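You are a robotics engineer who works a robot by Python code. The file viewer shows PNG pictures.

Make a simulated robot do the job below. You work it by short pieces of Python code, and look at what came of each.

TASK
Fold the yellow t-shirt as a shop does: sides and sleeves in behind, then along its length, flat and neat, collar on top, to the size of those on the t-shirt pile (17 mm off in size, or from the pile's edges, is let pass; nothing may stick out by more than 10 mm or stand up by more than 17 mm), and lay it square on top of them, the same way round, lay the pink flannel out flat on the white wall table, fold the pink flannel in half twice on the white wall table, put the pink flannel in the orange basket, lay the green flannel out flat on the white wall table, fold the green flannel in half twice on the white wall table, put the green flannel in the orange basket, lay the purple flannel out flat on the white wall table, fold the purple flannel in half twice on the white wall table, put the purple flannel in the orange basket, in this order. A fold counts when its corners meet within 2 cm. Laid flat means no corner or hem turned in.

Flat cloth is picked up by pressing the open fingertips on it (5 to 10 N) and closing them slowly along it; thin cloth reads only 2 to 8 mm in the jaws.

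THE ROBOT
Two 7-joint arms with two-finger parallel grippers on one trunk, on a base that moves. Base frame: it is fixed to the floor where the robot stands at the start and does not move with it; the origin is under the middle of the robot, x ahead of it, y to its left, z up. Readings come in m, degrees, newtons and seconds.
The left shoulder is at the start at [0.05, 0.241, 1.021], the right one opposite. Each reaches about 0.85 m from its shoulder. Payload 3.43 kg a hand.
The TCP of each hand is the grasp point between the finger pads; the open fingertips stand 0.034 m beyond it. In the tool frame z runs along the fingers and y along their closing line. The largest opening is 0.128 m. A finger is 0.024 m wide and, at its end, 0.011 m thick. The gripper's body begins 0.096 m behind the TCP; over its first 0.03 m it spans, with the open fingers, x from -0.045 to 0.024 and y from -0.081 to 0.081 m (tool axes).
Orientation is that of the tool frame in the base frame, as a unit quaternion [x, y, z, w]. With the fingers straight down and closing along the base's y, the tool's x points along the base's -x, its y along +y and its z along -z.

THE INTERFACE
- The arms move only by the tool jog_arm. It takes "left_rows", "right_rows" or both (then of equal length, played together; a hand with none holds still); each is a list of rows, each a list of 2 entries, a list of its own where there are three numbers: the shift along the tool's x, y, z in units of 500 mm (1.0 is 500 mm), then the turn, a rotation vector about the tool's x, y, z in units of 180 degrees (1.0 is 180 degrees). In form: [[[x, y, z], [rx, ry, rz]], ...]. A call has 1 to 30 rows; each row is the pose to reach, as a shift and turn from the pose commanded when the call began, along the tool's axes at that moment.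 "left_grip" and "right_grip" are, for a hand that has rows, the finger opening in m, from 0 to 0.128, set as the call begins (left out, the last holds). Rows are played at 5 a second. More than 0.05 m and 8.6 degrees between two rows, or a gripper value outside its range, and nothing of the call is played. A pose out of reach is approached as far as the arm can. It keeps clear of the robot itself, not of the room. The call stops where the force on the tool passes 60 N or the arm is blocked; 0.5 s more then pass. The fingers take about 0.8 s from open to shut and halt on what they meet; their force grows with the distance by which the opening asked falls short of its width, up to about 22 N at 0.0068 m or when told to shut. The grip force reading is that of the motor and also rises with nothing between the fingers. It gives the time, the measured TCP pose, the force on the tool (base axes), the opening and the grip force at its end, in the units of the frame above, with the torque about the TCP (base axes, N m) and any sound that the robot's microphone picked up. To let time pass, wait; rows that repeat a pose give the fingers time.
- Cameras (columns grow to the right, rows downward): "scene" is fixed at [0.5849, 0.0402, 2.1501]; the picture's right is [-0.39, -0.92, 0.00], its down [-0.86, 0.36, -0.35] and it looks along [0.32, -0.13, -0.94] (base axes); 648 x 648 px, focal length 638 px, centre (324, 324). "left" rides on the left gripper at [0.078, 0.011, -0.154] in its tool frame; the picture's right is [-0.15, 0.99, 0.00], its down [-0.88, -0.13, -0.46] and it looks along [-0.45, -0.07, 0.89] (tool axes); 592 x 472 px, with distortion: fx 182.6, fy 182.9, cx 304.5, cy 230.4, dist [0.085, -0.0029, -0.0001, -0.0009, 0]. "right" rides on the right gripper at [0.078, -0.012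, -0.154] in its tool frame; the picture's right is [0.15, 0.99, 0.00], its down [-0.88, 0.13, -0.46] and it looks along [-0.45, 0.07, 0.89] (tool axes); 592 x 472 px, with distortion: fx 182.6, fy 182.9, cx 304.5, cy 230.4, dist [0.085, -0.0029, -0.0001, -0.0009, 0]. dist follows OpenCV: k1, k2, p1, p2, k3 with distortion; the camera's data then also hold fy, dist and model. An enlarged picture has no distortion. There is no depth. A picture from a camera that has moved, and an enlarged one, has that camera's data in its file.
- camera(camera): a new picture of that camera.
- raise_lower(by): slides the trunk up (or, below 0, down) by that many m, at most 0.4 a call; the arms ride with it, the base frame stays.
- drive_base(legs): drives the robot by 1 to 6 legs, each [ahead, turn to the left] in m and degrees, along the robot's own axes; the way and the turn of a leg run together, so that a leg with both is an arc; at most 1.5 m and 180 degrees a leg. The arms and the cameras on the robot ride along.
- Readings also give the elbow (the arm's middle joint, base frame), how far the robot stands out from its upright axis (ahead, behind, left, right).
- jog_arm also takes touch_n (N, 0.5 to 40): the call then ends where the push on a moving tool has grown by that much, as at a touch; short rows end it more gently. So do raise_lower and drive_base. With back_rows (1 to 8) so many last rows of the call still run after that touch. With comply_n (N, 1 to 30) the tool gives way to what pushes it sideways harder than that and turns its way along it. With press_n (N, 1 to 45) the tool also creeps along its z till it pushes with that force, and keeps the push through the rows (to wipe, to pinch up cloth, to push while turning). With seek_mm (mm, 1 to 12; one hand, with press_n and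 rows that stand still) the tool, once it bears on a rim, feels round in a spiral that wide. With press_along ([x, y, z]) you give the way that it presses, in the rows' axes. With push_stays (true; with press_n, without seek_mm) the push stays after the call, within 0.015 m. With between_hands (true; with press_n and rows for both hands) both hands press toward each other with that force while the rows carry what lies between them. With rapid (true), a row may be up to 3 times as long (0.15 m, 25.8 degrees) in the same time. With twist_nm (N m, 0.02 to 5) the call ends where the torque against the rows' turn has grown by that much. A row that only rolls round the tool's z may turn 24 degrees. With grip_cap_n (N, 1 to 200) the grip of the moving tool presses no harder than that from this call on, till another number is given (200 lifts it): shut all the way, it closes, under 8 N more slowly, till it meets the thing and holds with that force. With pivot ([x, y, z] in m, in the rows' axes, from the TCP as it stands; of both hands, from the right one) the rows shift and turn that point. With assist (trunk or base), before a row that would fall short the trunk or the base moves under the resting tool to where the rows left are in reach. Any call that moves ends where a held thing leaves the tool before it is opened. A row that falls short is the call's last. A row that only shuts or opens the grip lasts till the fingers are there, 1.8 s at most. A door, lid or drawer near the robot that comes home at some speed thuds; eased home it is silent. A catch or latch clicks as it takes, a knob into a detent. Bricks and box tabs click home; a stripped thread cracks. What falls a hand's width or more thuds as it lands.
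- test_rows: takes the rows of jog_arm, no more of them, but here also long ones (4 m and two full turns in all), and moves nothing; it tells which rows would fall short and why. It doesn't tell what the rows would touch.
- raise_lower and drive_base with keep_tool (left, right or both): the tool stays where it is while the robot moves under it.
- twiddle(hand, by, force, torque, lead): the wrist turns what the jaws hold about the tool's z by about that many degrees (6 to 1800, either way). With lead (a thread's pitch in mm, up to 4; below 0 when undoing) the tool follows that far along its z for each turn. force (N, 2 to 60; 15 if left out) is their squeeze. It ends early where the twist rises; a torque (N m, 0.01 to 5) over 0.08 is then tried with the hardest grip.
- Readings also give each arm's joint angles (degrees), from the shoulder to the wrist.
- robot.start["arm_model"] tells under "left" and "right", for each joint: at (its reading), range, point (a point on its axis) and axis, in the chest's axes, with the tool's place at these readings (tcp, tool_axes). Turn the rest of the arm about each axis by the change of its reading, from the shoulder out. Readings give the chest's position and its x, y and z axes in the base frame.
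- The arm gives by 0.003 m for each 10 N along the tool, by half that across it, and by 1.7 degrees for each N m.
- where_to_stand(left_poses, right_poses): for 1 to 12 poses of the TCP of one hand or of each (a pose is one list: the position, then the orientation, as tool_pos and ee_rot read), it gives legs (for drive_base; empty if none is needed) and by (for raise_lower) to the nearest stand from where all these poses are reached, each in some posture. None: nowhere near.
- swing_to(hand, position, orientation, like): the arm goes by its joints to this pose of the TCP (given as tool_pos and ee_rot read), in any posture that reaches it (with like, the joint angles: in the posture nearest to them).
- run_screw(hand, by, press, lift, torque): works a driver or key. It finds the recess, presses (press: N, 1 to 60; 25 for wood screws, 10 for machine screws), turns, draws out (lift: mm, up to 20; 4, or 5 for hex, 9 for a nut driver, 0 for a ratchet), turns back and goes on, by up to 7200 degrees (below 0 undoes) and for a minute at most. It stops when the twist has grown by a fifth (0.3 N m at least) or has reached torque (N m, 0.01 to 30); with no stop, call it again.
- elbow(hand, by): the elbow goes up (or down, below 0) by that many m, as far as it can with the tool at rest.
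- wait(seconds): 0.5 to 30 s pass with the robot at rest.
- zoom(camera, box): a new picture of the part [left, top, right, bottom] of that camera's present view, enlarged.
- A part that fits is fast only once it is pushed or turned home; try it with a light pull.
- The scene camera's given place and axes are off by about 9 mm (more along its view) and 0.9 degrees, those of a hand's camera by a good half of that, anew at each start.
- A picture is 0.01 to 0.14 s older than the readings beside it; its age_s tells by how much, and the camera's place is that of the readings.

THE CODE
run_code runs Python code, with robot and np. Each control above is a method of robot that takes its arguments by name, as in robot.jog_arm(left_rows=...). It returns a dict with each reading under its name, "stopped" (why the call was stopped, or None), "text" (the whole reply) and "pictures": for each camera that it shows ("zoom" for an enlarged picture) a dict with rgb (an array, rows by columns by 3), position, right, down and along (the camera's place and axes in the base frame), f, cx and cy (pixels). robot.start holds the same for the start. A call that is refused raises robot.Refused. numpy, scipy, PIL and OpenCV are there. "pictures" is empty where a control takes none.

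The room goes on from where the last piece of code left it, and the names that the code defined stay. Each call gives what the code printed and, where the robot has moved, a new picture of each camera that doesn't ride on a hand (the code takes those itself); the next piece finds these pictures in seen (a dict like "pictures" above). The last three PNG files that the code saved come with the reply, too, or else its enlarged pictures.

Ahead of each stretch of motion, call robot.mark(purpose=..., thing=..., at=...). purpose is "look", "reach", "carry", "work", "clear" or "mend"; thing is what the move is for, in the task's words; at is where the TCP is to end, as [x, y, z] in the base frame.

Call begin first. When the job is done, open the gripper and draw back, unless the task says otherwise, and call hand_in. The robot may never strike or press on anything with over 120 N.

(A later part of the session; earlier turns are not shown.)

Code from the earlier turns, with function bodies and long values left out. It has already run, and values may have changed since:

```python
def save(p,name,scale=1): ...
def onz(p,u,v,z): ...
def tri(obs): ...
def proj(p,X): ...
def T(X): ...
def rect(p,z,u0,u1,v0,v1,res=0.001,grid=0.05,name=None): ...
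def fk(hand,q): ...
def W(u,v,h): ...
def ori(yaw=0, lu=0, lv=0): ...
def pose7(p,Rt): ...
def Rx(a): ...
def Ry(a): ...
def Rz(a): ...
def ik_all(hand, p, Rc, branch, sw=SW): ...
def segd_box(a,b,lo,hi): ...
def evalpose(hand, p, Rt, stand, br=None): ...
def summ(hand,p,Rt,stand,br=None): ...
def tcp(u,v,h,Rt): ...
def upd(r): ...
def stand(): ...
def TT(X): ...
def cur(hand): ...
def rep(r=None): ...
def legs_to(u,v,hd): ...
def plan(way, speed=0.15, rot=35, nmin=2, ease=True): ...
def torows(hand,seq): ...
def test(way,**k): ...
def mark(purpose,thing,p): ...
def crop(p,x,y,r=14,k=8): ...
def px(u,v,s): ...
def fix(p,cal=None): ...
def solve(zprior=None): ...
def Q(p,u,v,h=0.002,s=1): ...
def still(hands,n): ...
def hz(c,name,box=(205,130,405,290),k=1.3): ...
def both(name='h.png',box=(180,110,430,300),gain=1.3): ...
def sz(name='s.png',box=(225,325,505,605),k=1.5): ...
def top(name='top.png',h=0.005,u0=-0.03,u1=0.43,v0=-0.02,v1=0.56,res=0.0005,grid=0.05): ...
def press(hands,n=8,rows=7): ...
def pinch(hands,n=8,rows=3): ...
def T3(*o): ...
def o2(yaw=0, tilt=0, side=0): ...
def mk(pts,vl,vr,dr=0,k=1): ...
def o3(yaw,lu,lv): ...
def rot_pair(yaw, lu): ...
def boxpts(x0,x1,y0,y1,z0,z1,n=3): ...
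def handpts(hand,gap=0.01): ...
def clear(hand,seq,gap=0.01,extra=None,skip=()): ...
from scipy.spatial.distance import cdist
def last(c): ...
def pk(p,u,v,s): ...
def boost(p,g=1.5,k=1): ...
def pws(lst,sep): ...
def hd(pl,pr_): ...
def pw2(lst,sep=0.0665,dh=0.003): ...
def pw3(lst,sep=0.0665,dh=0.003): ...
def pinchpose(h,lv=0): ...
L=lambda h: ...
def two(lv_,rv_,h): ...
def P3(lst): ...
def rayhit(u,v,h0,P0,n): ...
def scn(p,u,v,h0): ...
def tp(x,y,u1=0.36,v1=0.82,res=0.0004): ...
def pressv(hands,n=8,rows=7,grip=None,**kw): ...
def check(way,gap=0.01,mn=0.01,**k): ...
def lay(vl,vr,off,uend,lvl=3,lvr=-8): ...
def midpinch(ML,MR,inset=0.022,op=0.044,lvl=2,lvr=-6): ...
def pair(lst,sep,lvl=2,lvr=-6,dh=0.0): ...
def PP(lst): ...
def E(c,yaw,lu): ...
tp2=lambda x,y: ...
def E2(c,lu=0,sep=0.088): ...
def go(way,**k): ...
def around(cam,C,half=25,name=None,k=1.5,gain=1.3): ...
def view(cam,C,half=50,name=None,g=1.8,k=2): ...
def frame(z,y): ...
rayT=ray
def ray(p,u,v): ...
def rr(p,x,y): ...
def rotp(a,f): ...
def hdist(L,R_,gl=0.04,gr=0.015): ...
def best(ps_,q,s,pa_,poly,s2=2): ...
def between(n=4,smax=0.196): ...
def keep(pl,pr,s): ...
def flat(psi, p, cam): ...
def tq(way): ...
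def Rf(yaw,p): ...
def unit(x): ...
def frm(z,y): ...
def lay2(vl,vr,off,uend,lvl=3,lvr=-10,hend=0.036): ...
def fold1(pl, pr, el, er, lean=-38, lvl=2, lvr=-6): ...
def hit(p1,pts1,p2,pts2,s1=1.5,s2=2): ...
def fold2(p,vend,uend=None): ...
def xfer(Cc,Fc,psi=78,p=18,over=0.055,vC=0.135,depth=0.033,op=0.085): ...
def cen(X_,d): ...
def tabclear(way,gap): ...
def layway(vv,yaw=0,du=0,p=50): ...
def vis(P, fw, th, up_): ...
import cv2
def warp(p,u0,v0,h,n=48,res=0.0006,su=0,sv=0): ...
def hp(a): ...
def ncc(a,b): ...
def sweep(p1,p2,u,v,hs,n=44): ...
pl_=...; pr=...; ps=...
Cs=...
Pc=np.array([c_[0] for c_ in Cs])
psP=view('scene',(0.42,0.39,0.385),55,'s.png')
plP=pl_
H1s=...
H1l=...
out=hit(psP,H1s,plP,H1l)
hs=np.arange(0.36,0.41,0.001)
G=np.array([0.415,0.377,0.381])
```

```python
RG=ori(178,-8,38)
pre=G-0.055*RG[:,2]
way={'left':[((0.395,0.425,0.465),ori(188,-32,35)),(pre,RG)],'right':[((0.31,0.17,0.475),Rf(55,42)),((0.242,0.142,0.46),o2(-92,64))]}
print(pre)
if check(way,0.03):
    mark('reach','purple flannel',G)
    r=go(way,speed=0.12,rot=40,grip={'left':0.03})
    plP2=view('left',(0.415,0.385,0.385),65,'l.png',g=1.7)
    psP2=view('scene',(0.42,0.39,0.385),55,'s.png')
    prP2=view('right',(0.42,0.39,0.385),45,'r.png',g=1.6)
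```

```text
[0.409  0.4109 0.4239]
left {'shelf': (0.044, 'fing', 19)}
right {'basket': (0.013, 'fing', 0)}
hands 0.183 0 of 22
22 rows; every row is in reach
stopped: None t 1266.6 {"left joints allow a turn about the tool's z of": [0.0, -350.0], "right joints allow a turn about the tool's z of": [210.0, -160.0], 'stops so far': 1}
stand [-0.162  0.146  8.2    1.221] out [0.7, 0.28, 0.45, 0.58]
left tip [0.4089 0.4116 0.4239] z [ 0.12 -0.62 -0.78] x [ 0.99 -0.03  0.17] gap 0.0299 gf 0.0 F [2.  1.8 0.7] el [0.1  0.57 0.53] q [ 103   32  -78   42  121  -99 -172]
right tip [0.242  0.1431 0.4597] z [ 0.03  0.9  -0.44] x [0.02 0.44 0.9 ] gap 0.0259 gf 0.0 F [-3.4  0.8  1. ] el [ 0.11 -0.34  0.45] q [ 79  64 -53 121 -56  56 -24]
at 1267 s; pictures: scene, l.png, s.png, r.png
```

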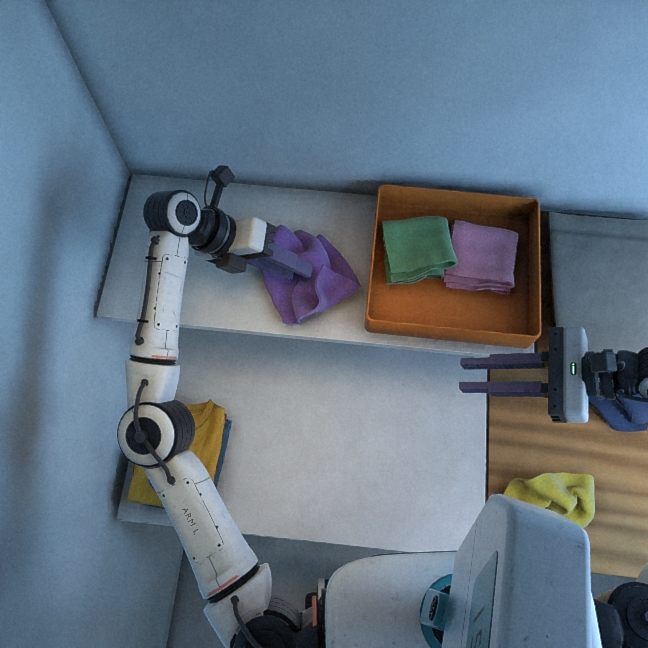

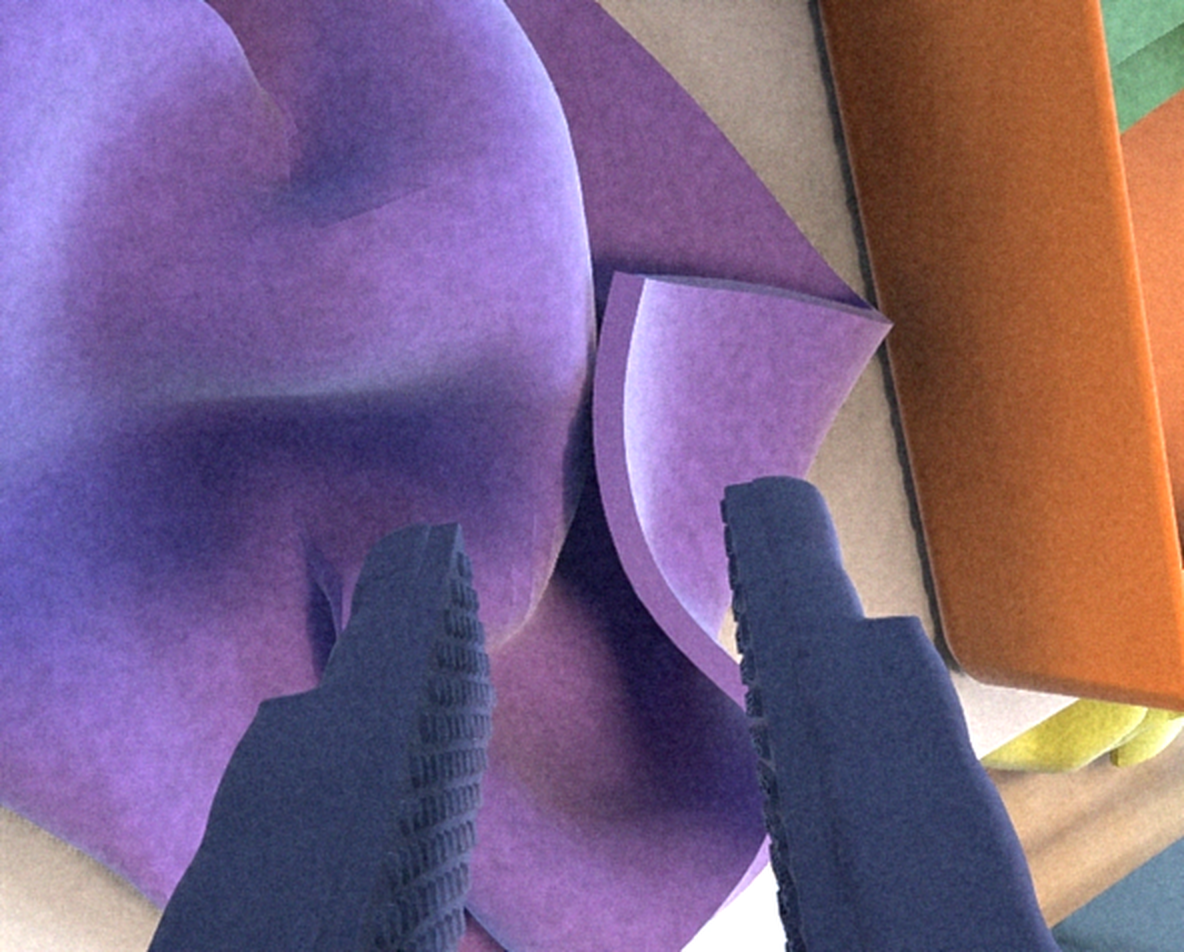

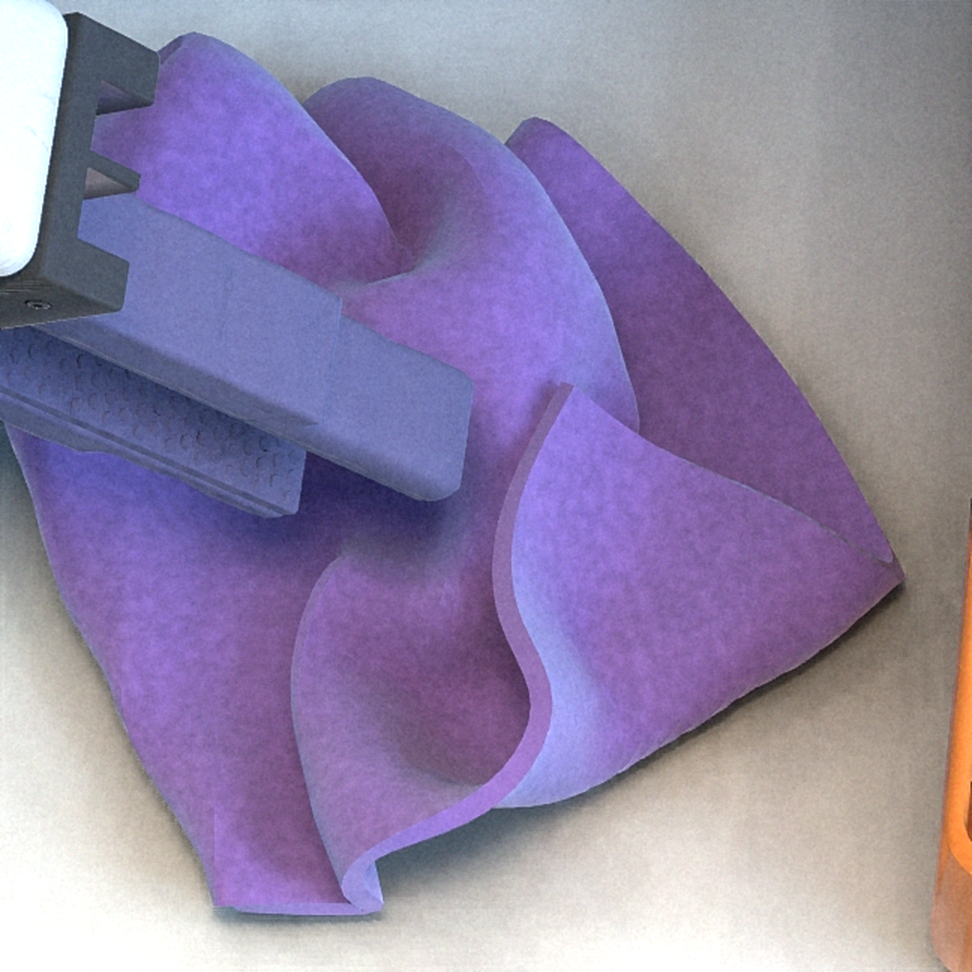

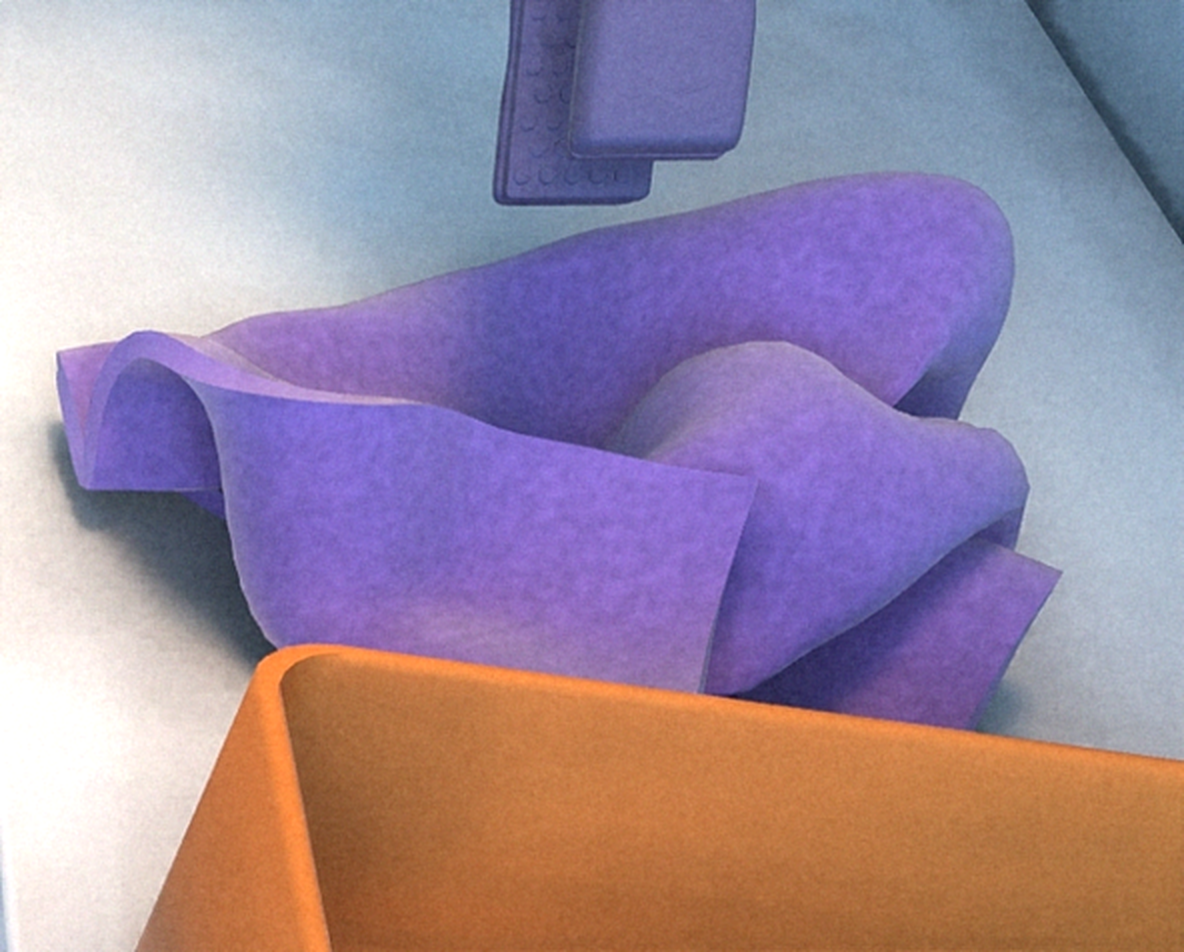

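```python
def warp2(p,u0,v0,h,a,b,n,res):
    # patch on a tilted plane h+a*du+b*dv
    im=p['_g'];H_,W_=im.shape
    g=(np.array([[0,0],[n,0],[n,n],[0,n]])-n/2)*res
    P=np.column_stack([u0-g[:,1],v0-g[:,0],h-a*g[:,1]-b*g[:,0]])
    d=(P-p['_o'])@p['_Mi'].T;px=d[:,:2]/d[:,2:]
    M=cv2.getPerspectiveTransform(np.float32([[0,0],[n,0],[n,n],[0,n]]),np.float32(px))
    return cv2.warpPerspective(im,M,(n,n),flags=cv2.INTER_LINEAR|cv2.WARP_INVERSE_MAP)
def prep(p):
    im=np.asarray(p['rgb']).astype(np.float32).mean(2);p['_g']=np.log(im+5);H_,W_=im.shape
    px=np.float64([[W_*.3,H_*.3],[W_*.7,H_*.3],[W_*.7,H_*.7],[W_*.3,H_*.7]])
    o=rayT(p,W_/2,H_/2,1)[0];p['_o']=np.array(o)
    D=np.array([rayT(p,x,y,1)[1] for x,y in px])
    Am=[]
    for (x,y),d in zip(px,D):
        Am.append(np.r_[d,0,0,0,-x*d]);Am.append(np.r_[0,0,0,d,-y*d])
    p['_Mi']=np.linalg.svd(np.array(Am))[2][-1].reshape(3,3)
for p in (psP2,plP2,prP2): prep(p)
def sweep2(p1,p2,u,v,hs,n=26,res=0.0005):
    best=(-1,)
    for a in(-0.8,0,0.8):
        for b in(-0.8,0,0.8):
            for h in hs:
                A_=hp(warp2(p1,u,v,h,a,b,n+8,res))[4:-4,4:-4];B_=hp(warp2(p2,u,v,h,a,b,n+14,res))[4:-4,4:-4]
                m=cv2.matchTemplate(np.ascontiguousarray(B_),np.ascontiguousarray(A_),cv2.TM_CCOEFF_NORMED).max()
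                if m>best[0]: best=(round(float(m),2),round(float(h),3),a,b)
    return best
hs=np.arange(0.358,0.402,0.0015)
for u in (0.44,0.43,0.42,0.41,0.40,0.39):
    print(u,[sweep2(psP2,plP2,u,v,hs) for v in (0.405,0.395,0.372,0.36,0.35)])
```

```text
0.44 [(0.71, 0.37, 0.8, -0.8), (0.43, 0.385, 0.8, -0.8), (0.64, 0.385, 0.8, 0.8), (0.76, 0.376, -0.8, 0.8), (0.86, 0.37, 0, 0)]
0.43 [(0.49, 0.358, 0.8, -0.8), (0.69, 0.402, 0.8, -0.8), (0.52, 0.39, 0, 0.8), (0.85, 0.381, 0.8, 0), (0.85, 0.378, 0, 0)]
0.42 [(0.5, 0.362, 0, -0.8), (0.62, 0.399, 0, -0.8), (0.32, 0.358, -0.8, -0.8), (0.36, 0.384, 0.8, 0), (0.55, 0.374, 0, 0)]
0.41 [(0.66, 0.4, 0, 0.8), (0.72, 0.382, 0, -0.8), (0.34, 0.367, 0.8, 0), (0.6, 0.373, 0, 0), (0.57, 0.374, 0, 0)]
0.4 [(0.74, 0.399, 0.8, -0.8), (0.69, 0.385, -0.8, -0.8), (0.36, 0.376, 0, 0.8), (0.37, 0.385, -0.8, 0), (0.43, 0.388, -0.8, 0)]
0.39 [(0.37, 0.387, 0.8, 0.8), (0.62, 0.393, 0, -0.8), (0.72, 0.378, 0, 0), (0.42, 0.374, 0.8, 0), (0.57, 0.361, 0, 0.8)]
at 1267 s; pictures: none, as the robot has not moved
```

```python
def onv(p,x,y,s,v):
    o,d=rayT(p,x,y,s);return np.round(o+d*(v-o[1])/d[1],4)
for xy in [(770,343),(700,355),(650,392),(615,440)]: print(xy,[onv(prP2,*xy,2,v) for v in(0.395,0.41)])
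print('corner',T3(pk(psP2,573,387,1.5),pk(plP2,645,278,2),pk(prP2,756,479,2)))
hit(psP2,[(590,402),(615,420),(640,437),(690,462),(740,485)],prP2,[(756,479),(735,560),(718,630),(702,692)])
for xy in [(592,330),(585,430),(570,520),(540,590),(495,648)]: print(xy,[np.round(Q(plP2,*xy,h,2),4) for h in(0.365,0.375,0.385)])
print(T3(pk(psP2,352,543,1.5),pk(plP2,300,530,2)))
```

```text
(770, 343) [array([0.4369, 0.395 , 0.4106]), array([0.445 , 0.41  , 0.4027])]
(700, 355) [array([0.4267, 0.395 , 0.4069]), array([0.4344, 0.41  , 0.3989])]
(650, 392) [array([0.4218, 0.395 , 0.3994]), array([0.4293, 0.41  , 0.391 ])]
(615, 440) [array([0.4202, 0.395 , 0.39  ]), array([0.4276, 0.41  , 0.3813])]
corner (array([0.4392, 0.3769, 0.3969]), [0.0005, 0.0017, 0.0019])
(590, 402) (array([0.4347, 0.3727, 0.3997]), [0.0002, 0.0002])
(615, 420) (array([0.4336, 0.3676, 0.3956]), [0.0, 0.0])
(640, 437) (array([0.4332, 0.3625, 0.3899]), [0.0, 0.0])
(690, 462) (array([0.4299, 0.3522, 0.3877]), [0.0, 0.0])
(740, 485) (array([0.4255, 0.3419, 0.3886]), [0.0, 0.0])
(592, 330) [array([0.4327, 0.3655, 0.365 ]), array([0.4339, 0.3723, 0.375 ]), array([0.4351, 0.379 , 0.385 ])]
(585, 430) [array([0.4185, 0.3716, 0.365 ]), array([0.4204, 0.3781, 0.375 ]), array([0.4223, 0.3845, 0.385 ])]
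(570, 520) [array([0.4062, 0.3788, 0.365 ]), array([0.4086, 0.3849, 0.375 ]), array([0.411, 0.391, 0.385])]
(540, 590) [array([0.3977, 0.3875, 0.365 ]), array([0.4005, 0.3933, 0.375 ]), array([0.4033, 0.399 , 0.385 ])]
(495, 648) [array([0.3921, 0.3981, 0.365 ]), array([0.3952, 0.4034, 0.375 ]), array([0.3982, 0.4086, 0.385 ])]
(array([0.4189, 0.4195, 0.3579]), [0.0002, 0.0002])
at 1267 s; pictures: none, as the robot has not moved
```

```python
RG=ori(181,-8,38)
upd_=np.array([0.09,-0.785,0.61])
G=np.array([0.411,0.3705,0.383])
way={'left':[(G-0.03*RG[:,2],RG),(G,RG)]}
if check(way,0.03,mn=0.0):
    mark('reach','purple flannel',G)
    r=go(way,speed=0.05)
    plP3=view('left',G,55,'l.png',g=1.8)
    psP3=view('scene',(0.42,0.39,0.385),55,'s.png')
    prP3=view('right',(0.42,0.39,0.385),35,'r.png',g=1.6)
```

```text
left {'shelf': (0.004, 'fing', 3)}
hands 0.251 3 of 4
4 rows; every row is in reach
stopped: None t 1268.5 {"left joints allow a turn about the tool's z of": [10.0, -350.0], 'stops so far': 1}
stand [-0.162  0.146  8.2    1.221] out [0.69, 0.28, 0.45, 0.58]
left tip [0.4103 0.3709 0.3832] z [ 0.11 -0.61 -0.78] x [0.99 0.01 0.12] gap 0.0299 gf 0.1 F [2.1 2.9 2.6] el [0.1  0.57 0.51] q [  98   32  -77   52  120  -91 -164]
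right tip [0.2419 0.1429 0.4602] z [ 0.03  0.9  -0.44] x [0.02 0.44 0.9 ] gap 0.0259 gf 0.1 F [-1.2  1.5  0.6] el [ 0.11 -0.34  0.45] q [ 79  64 -53 121 -56  56 -24]
at 1269 s; pictures: scene, l.png, s.png, r.png
```

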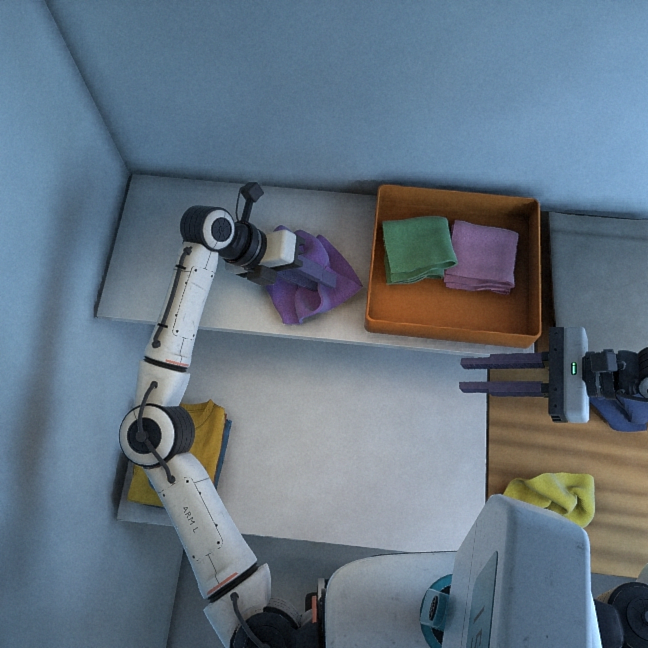

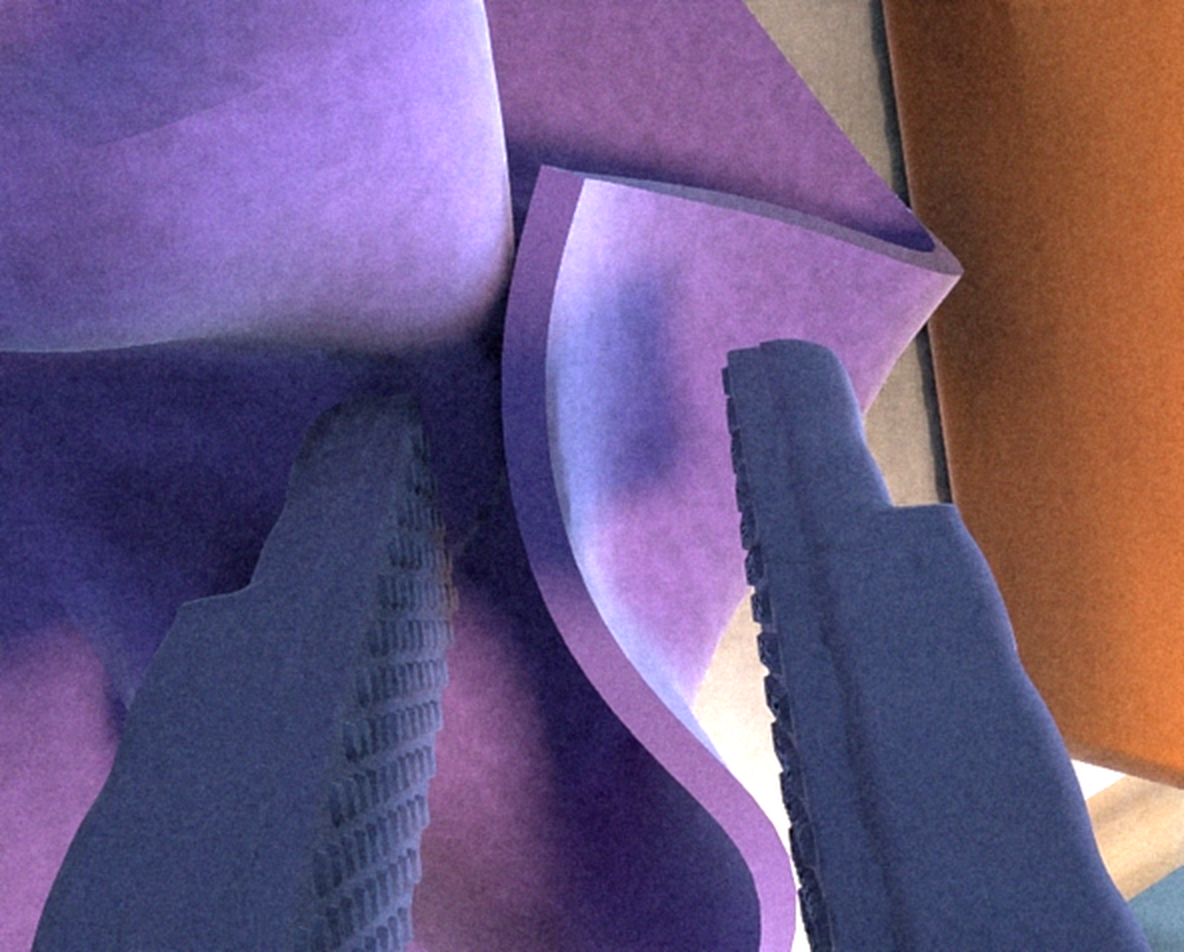

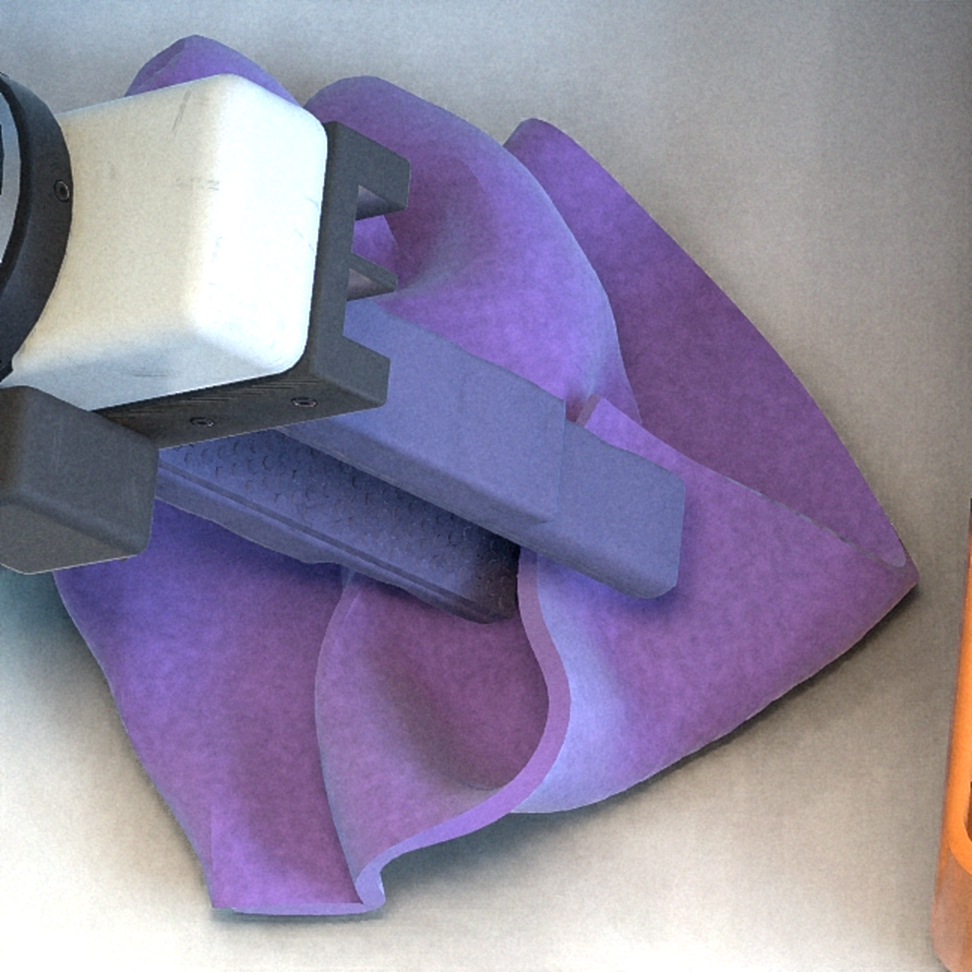

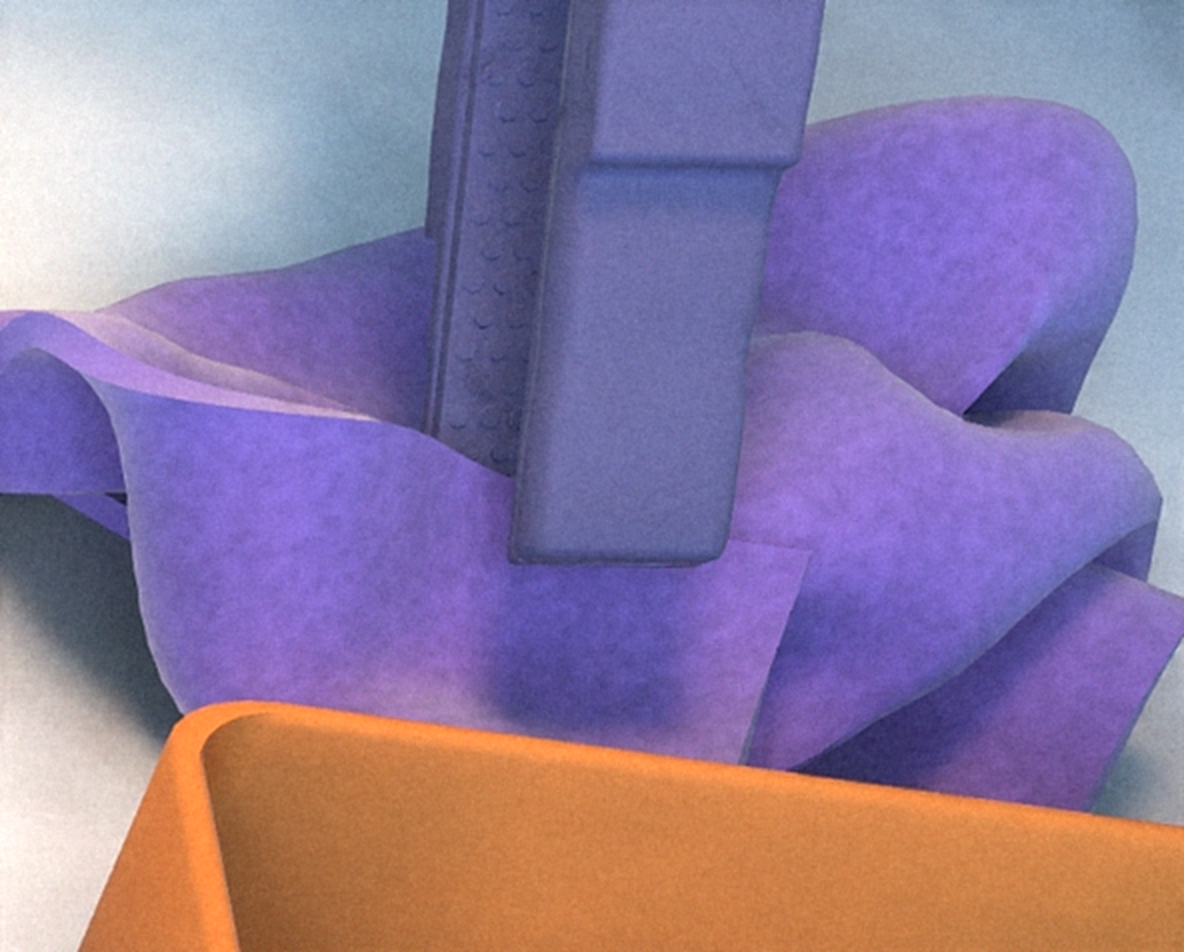

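```python
c,R_=cur('left')
G2=c+0.0055*RG[:,2]+[0.001,0,0]
r=go({'left':[(G2,RG)]},speed=0.007,grip={'left':0.0},hold=3,ease=False)
plP3=view('left',G,55,'l.png',g=1.8)
prP3=view('right',(0.42,0.39,0.385),35,'r.png',g=1.6)
```

```text
stopped: None t 1270.2 {'left_mean force': [3.62, 1.76, 1.31], 'right_mean force': [-0.65, 2.4, 2.03], "left joints allow a turn about the tool's z of": [10.0, -350.0], 'stops so far': 1}
stand [-0.162  0.146  8.2    1.221] out [0.7, 0.28, 0.45, 0.58]
left tip [0.4126 0.3672 0.3787] z [ 0.11 -0.61 -0.78] x [0.99 0.01 0.12] gap 0.0029 gf 22.2 F [2.8 3.3 1.4] el [0.1  0.57 0.5 ] q [  97   32  -77   52  120  -91 -164]
right tip [0.2419 0.1428 0.4602] z [ 0.03  0.9  -0.44] x [0.02 0.44 0.9 ] gap 0.0259 gf 0.0 F [-2.3  1.9  1.8] el [ 0.11 -0.34  0.45] q [ 79  64 -53 121 -56  56 -24]
at 1270 s; pictures: scene, l.png, r.png
```

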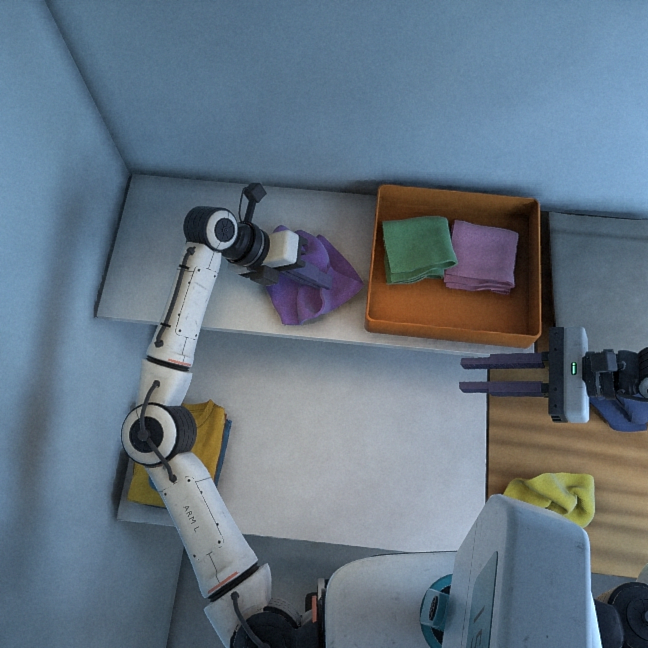

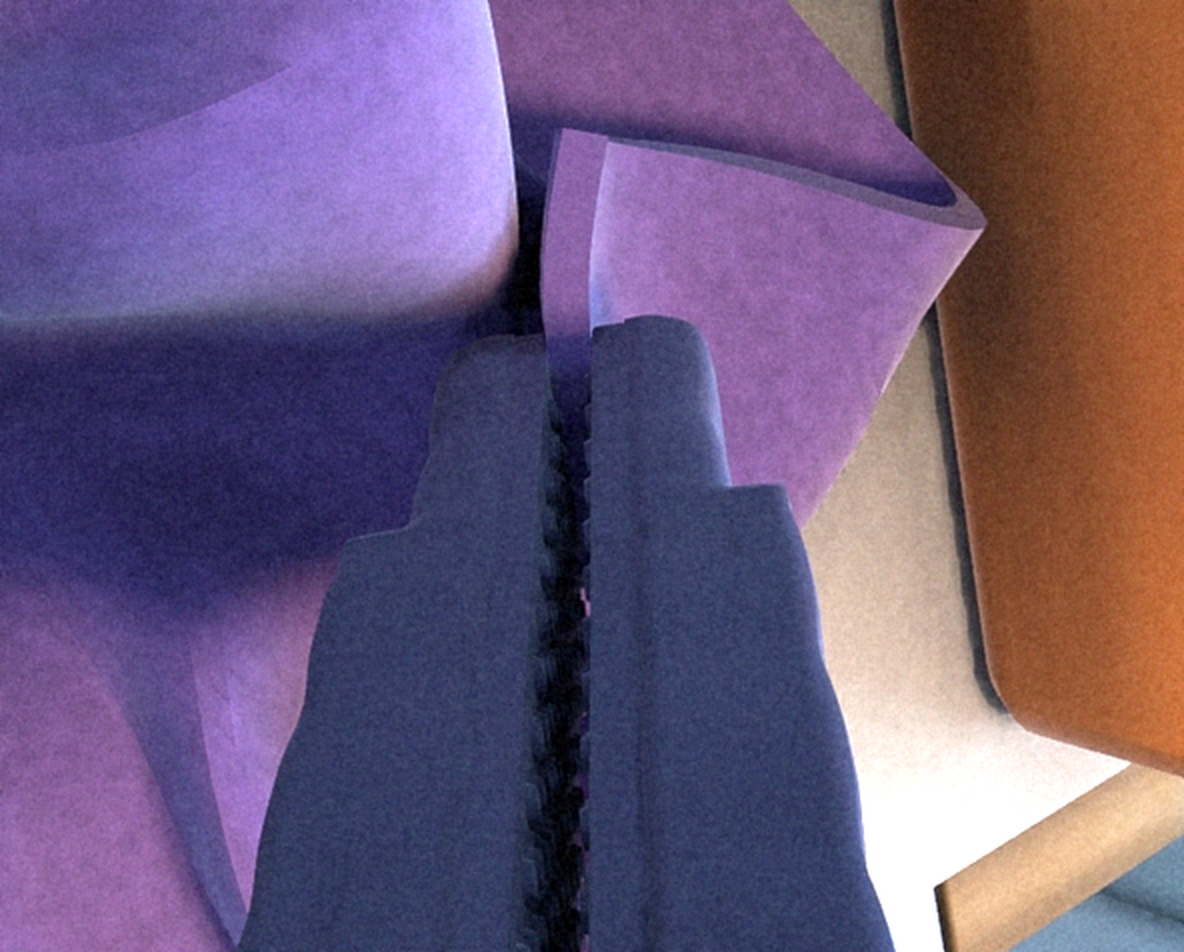

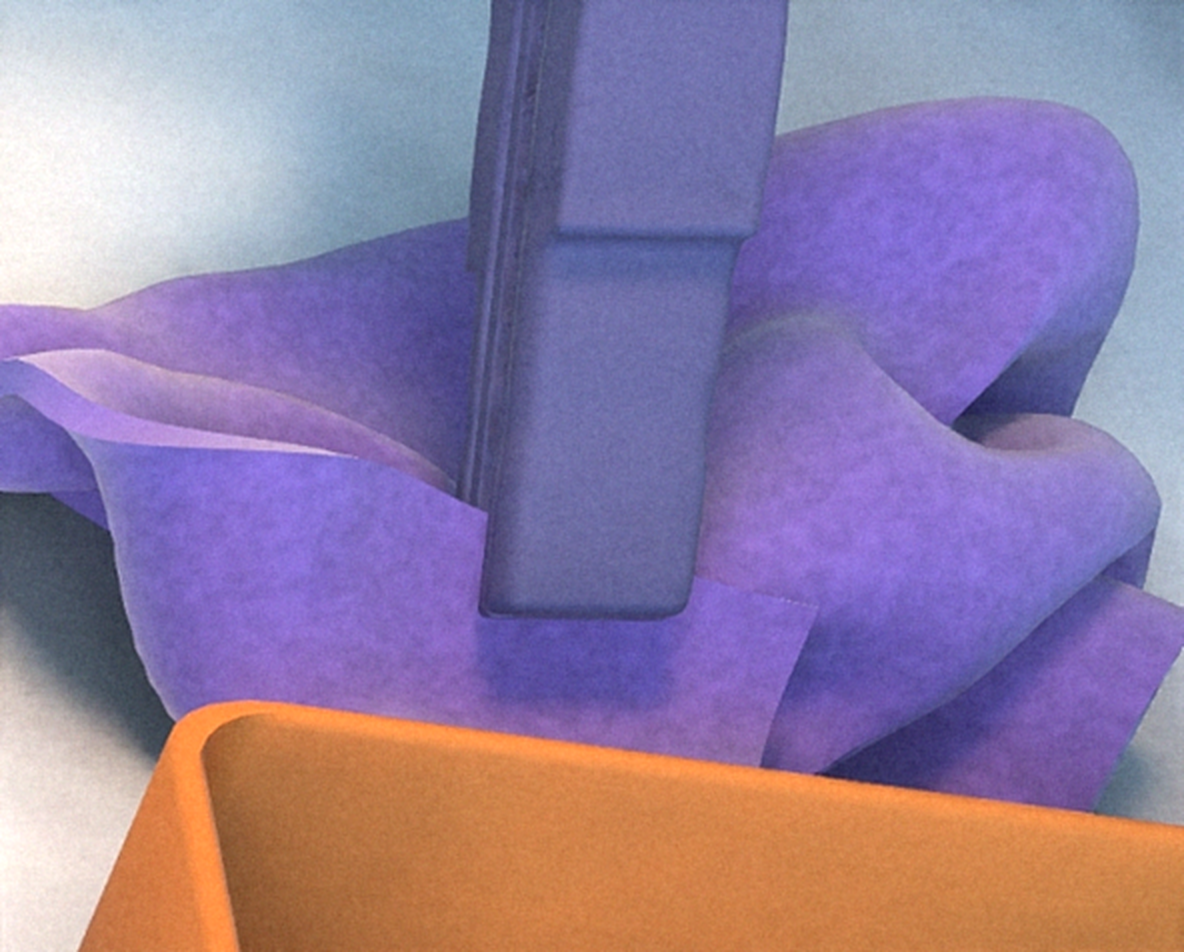

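```python
way={'left':[((0.408,0.378,0.425),ori(186,-12,32)),((0.37,0.402,0.50),ori(220,-22,20)),((0.29,0.42,0.51),ori(255,-24,5)),((0.207,0.43,0.47),ori(278,-22,-6))]}
if check(way,0.003,mn=0.0):
    mark('carry','purple flannel',(0.207,0.43,0.47))
    r=go(way,speed=0.12,rot=35)
    pr=view('right',(0.2,0.43,0.33),130,'r.png',g=1.5)
```

```text
left {'shelf': (0.017, 'fing', 0)}
hands 0.257 0 of 18
18 rows; every row is in reach
stopped: None t 1274.4 {"left joints allow a turn about the tool's z of": [150.0, -200.0], 'stops so far': 1}
stand [-0.162  0.146  8.2    1.221] out [0.45, 0.28, 0.54, 0.58]
left tip [0.2061 0.43   0.4683] z [ 0.38  0.1  -0.92] x [-0.17  0.99  0.04] gap 0.0027 gf 22.0 F [1.  1.6 1.5] el [-0.04  0.64  0.61] q [ 136   53  -91  116  109 -102  -26]
right tip [0.242  0.1431 0.4599] z [ 0.03  0.9  -0.44] x [0.02 0.44 0.9 ] gap 0.0259 gf 0.1 F [-2.9 -0.2  1.7] el [ 0.11 -0.34  0.45] q [ 79  64 -53 121 -56  56 -24]
at 1277 s; pictures: scene, r.png
```

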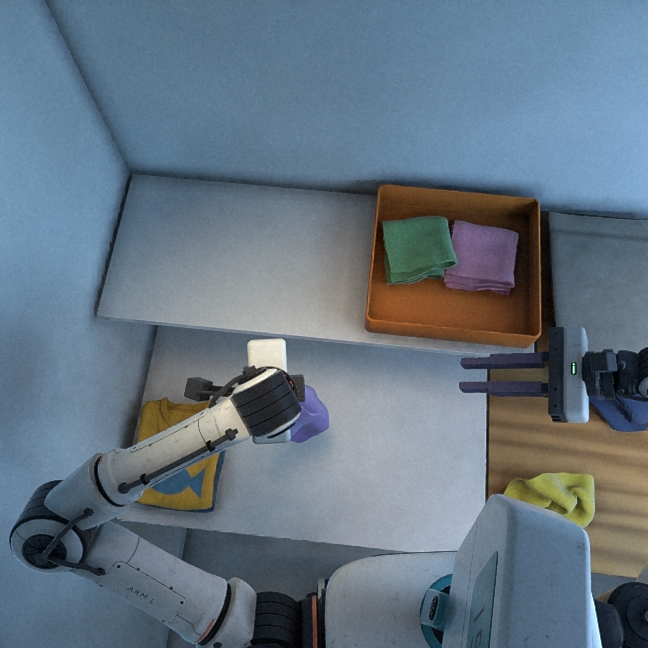

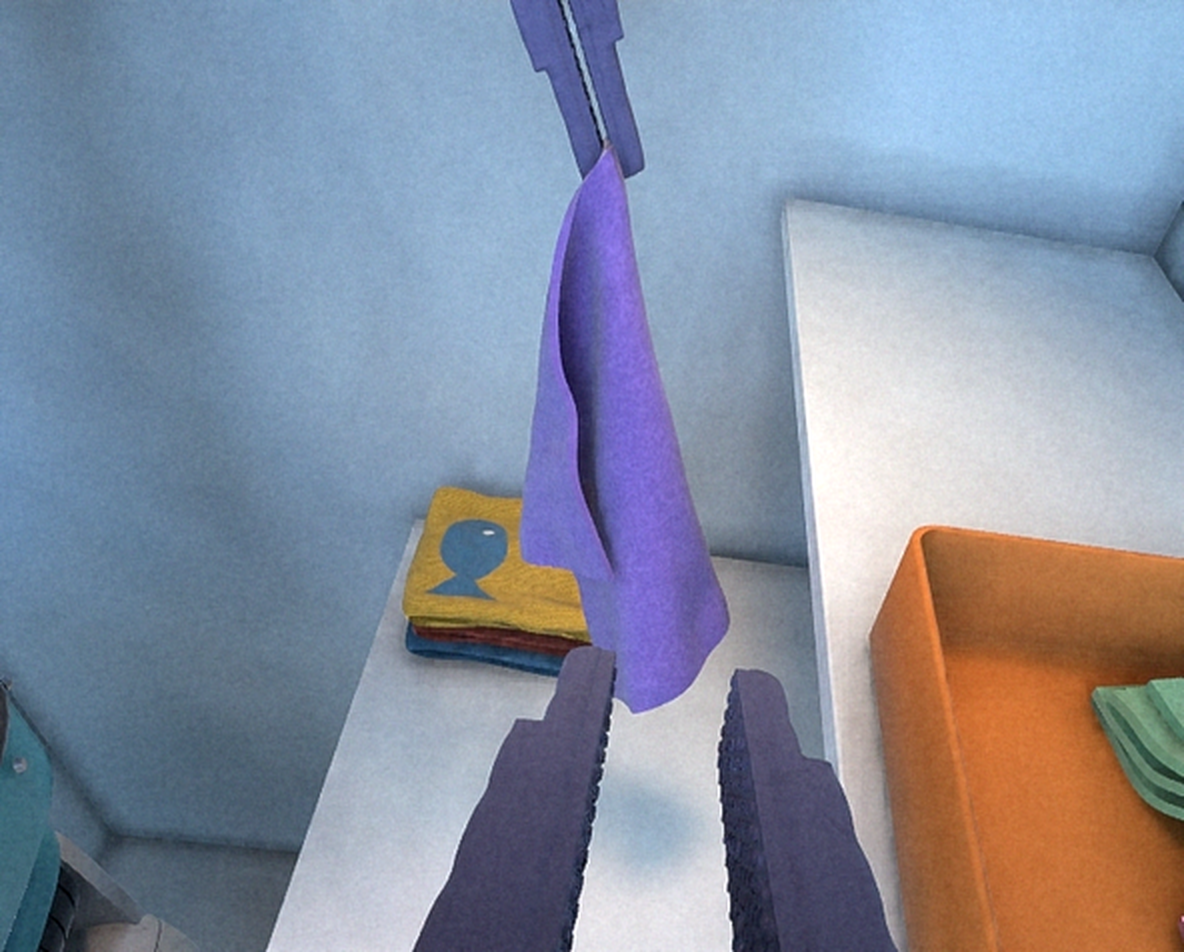

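```python
mark('carry','purple flannel',(0.066,0.36,0.39))
r=upd(robot.drive_base(legs=[[-0.173,-8]]));rep(r)
r=upd(robot.raise_lower(by=-0.08));rep(r)
r=upd(robot.wait(seconds=1.0))
c=cur('left')[0]
pr=view('right',c+[0,-0.02,-0.19],60,'r.png',g=1.6)
ps=view('scene',c+[0,-0.0,-0.19],60,'s.png')
pl_=view('left',c+[0,0,-0.12],70,'l.png',g=1.6)
```

```text
stopped: None t 1279.7 {'stops so far': 1}
stand [-0.333  0.13  -0.1    1.221] out [0.45, 0.28, 0.54, 0.58]
left tip [0.07   0.364  0.4687] z [ 0.39  0.05 -0.92] x [-0.04  1.    0.04] gap 0.0027 gf 22.1 F [0.7 1.6 0.5] el [-0.15  0.61  0.61] q [ 136   53  -91  116  109 -102  -25]
right tip [0.066  0.0748 0.4599] z [ 0.15  0.88 -0.44] x [0.08 0.43 0.9 ] gap 0.0259 gf 0.1 F [-1.3  0.7  2.3] el [-0.13 -0.38  0.45] q [ 79  64 -53 121 -56  56 -24]
stopped: None t 1281.7 {'stops so far': 1}
stand [-0.334  0.13  -0.1    1.14 ] out [0.45, 0.28, 0.54, 0.58]
left tip [0.0698 0.3639 0.3894] z [ 0.39  0.05 -0.92] x [-0.04  1.    0.04] gap 0.0027 gf 21.5 F [0.7 0.3 0.6] el [-0.15  0.61  0.53] q [ 136   53  -91  116  109 -102  -25]
right tip [0.0655 0.0748 0.3807] z [ 0.15  0.88 -0.44] x [0.08 0.43 0.9 ] gap 0.0259 gf 0.1 F [ 0.6 -0.9  2. ] el [-0.13 -0.38  0.37] q [ 79  64 -53 121 -56  56 -24]
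at 1285 s; pictures: scene, r.png, s.png, l.png
```

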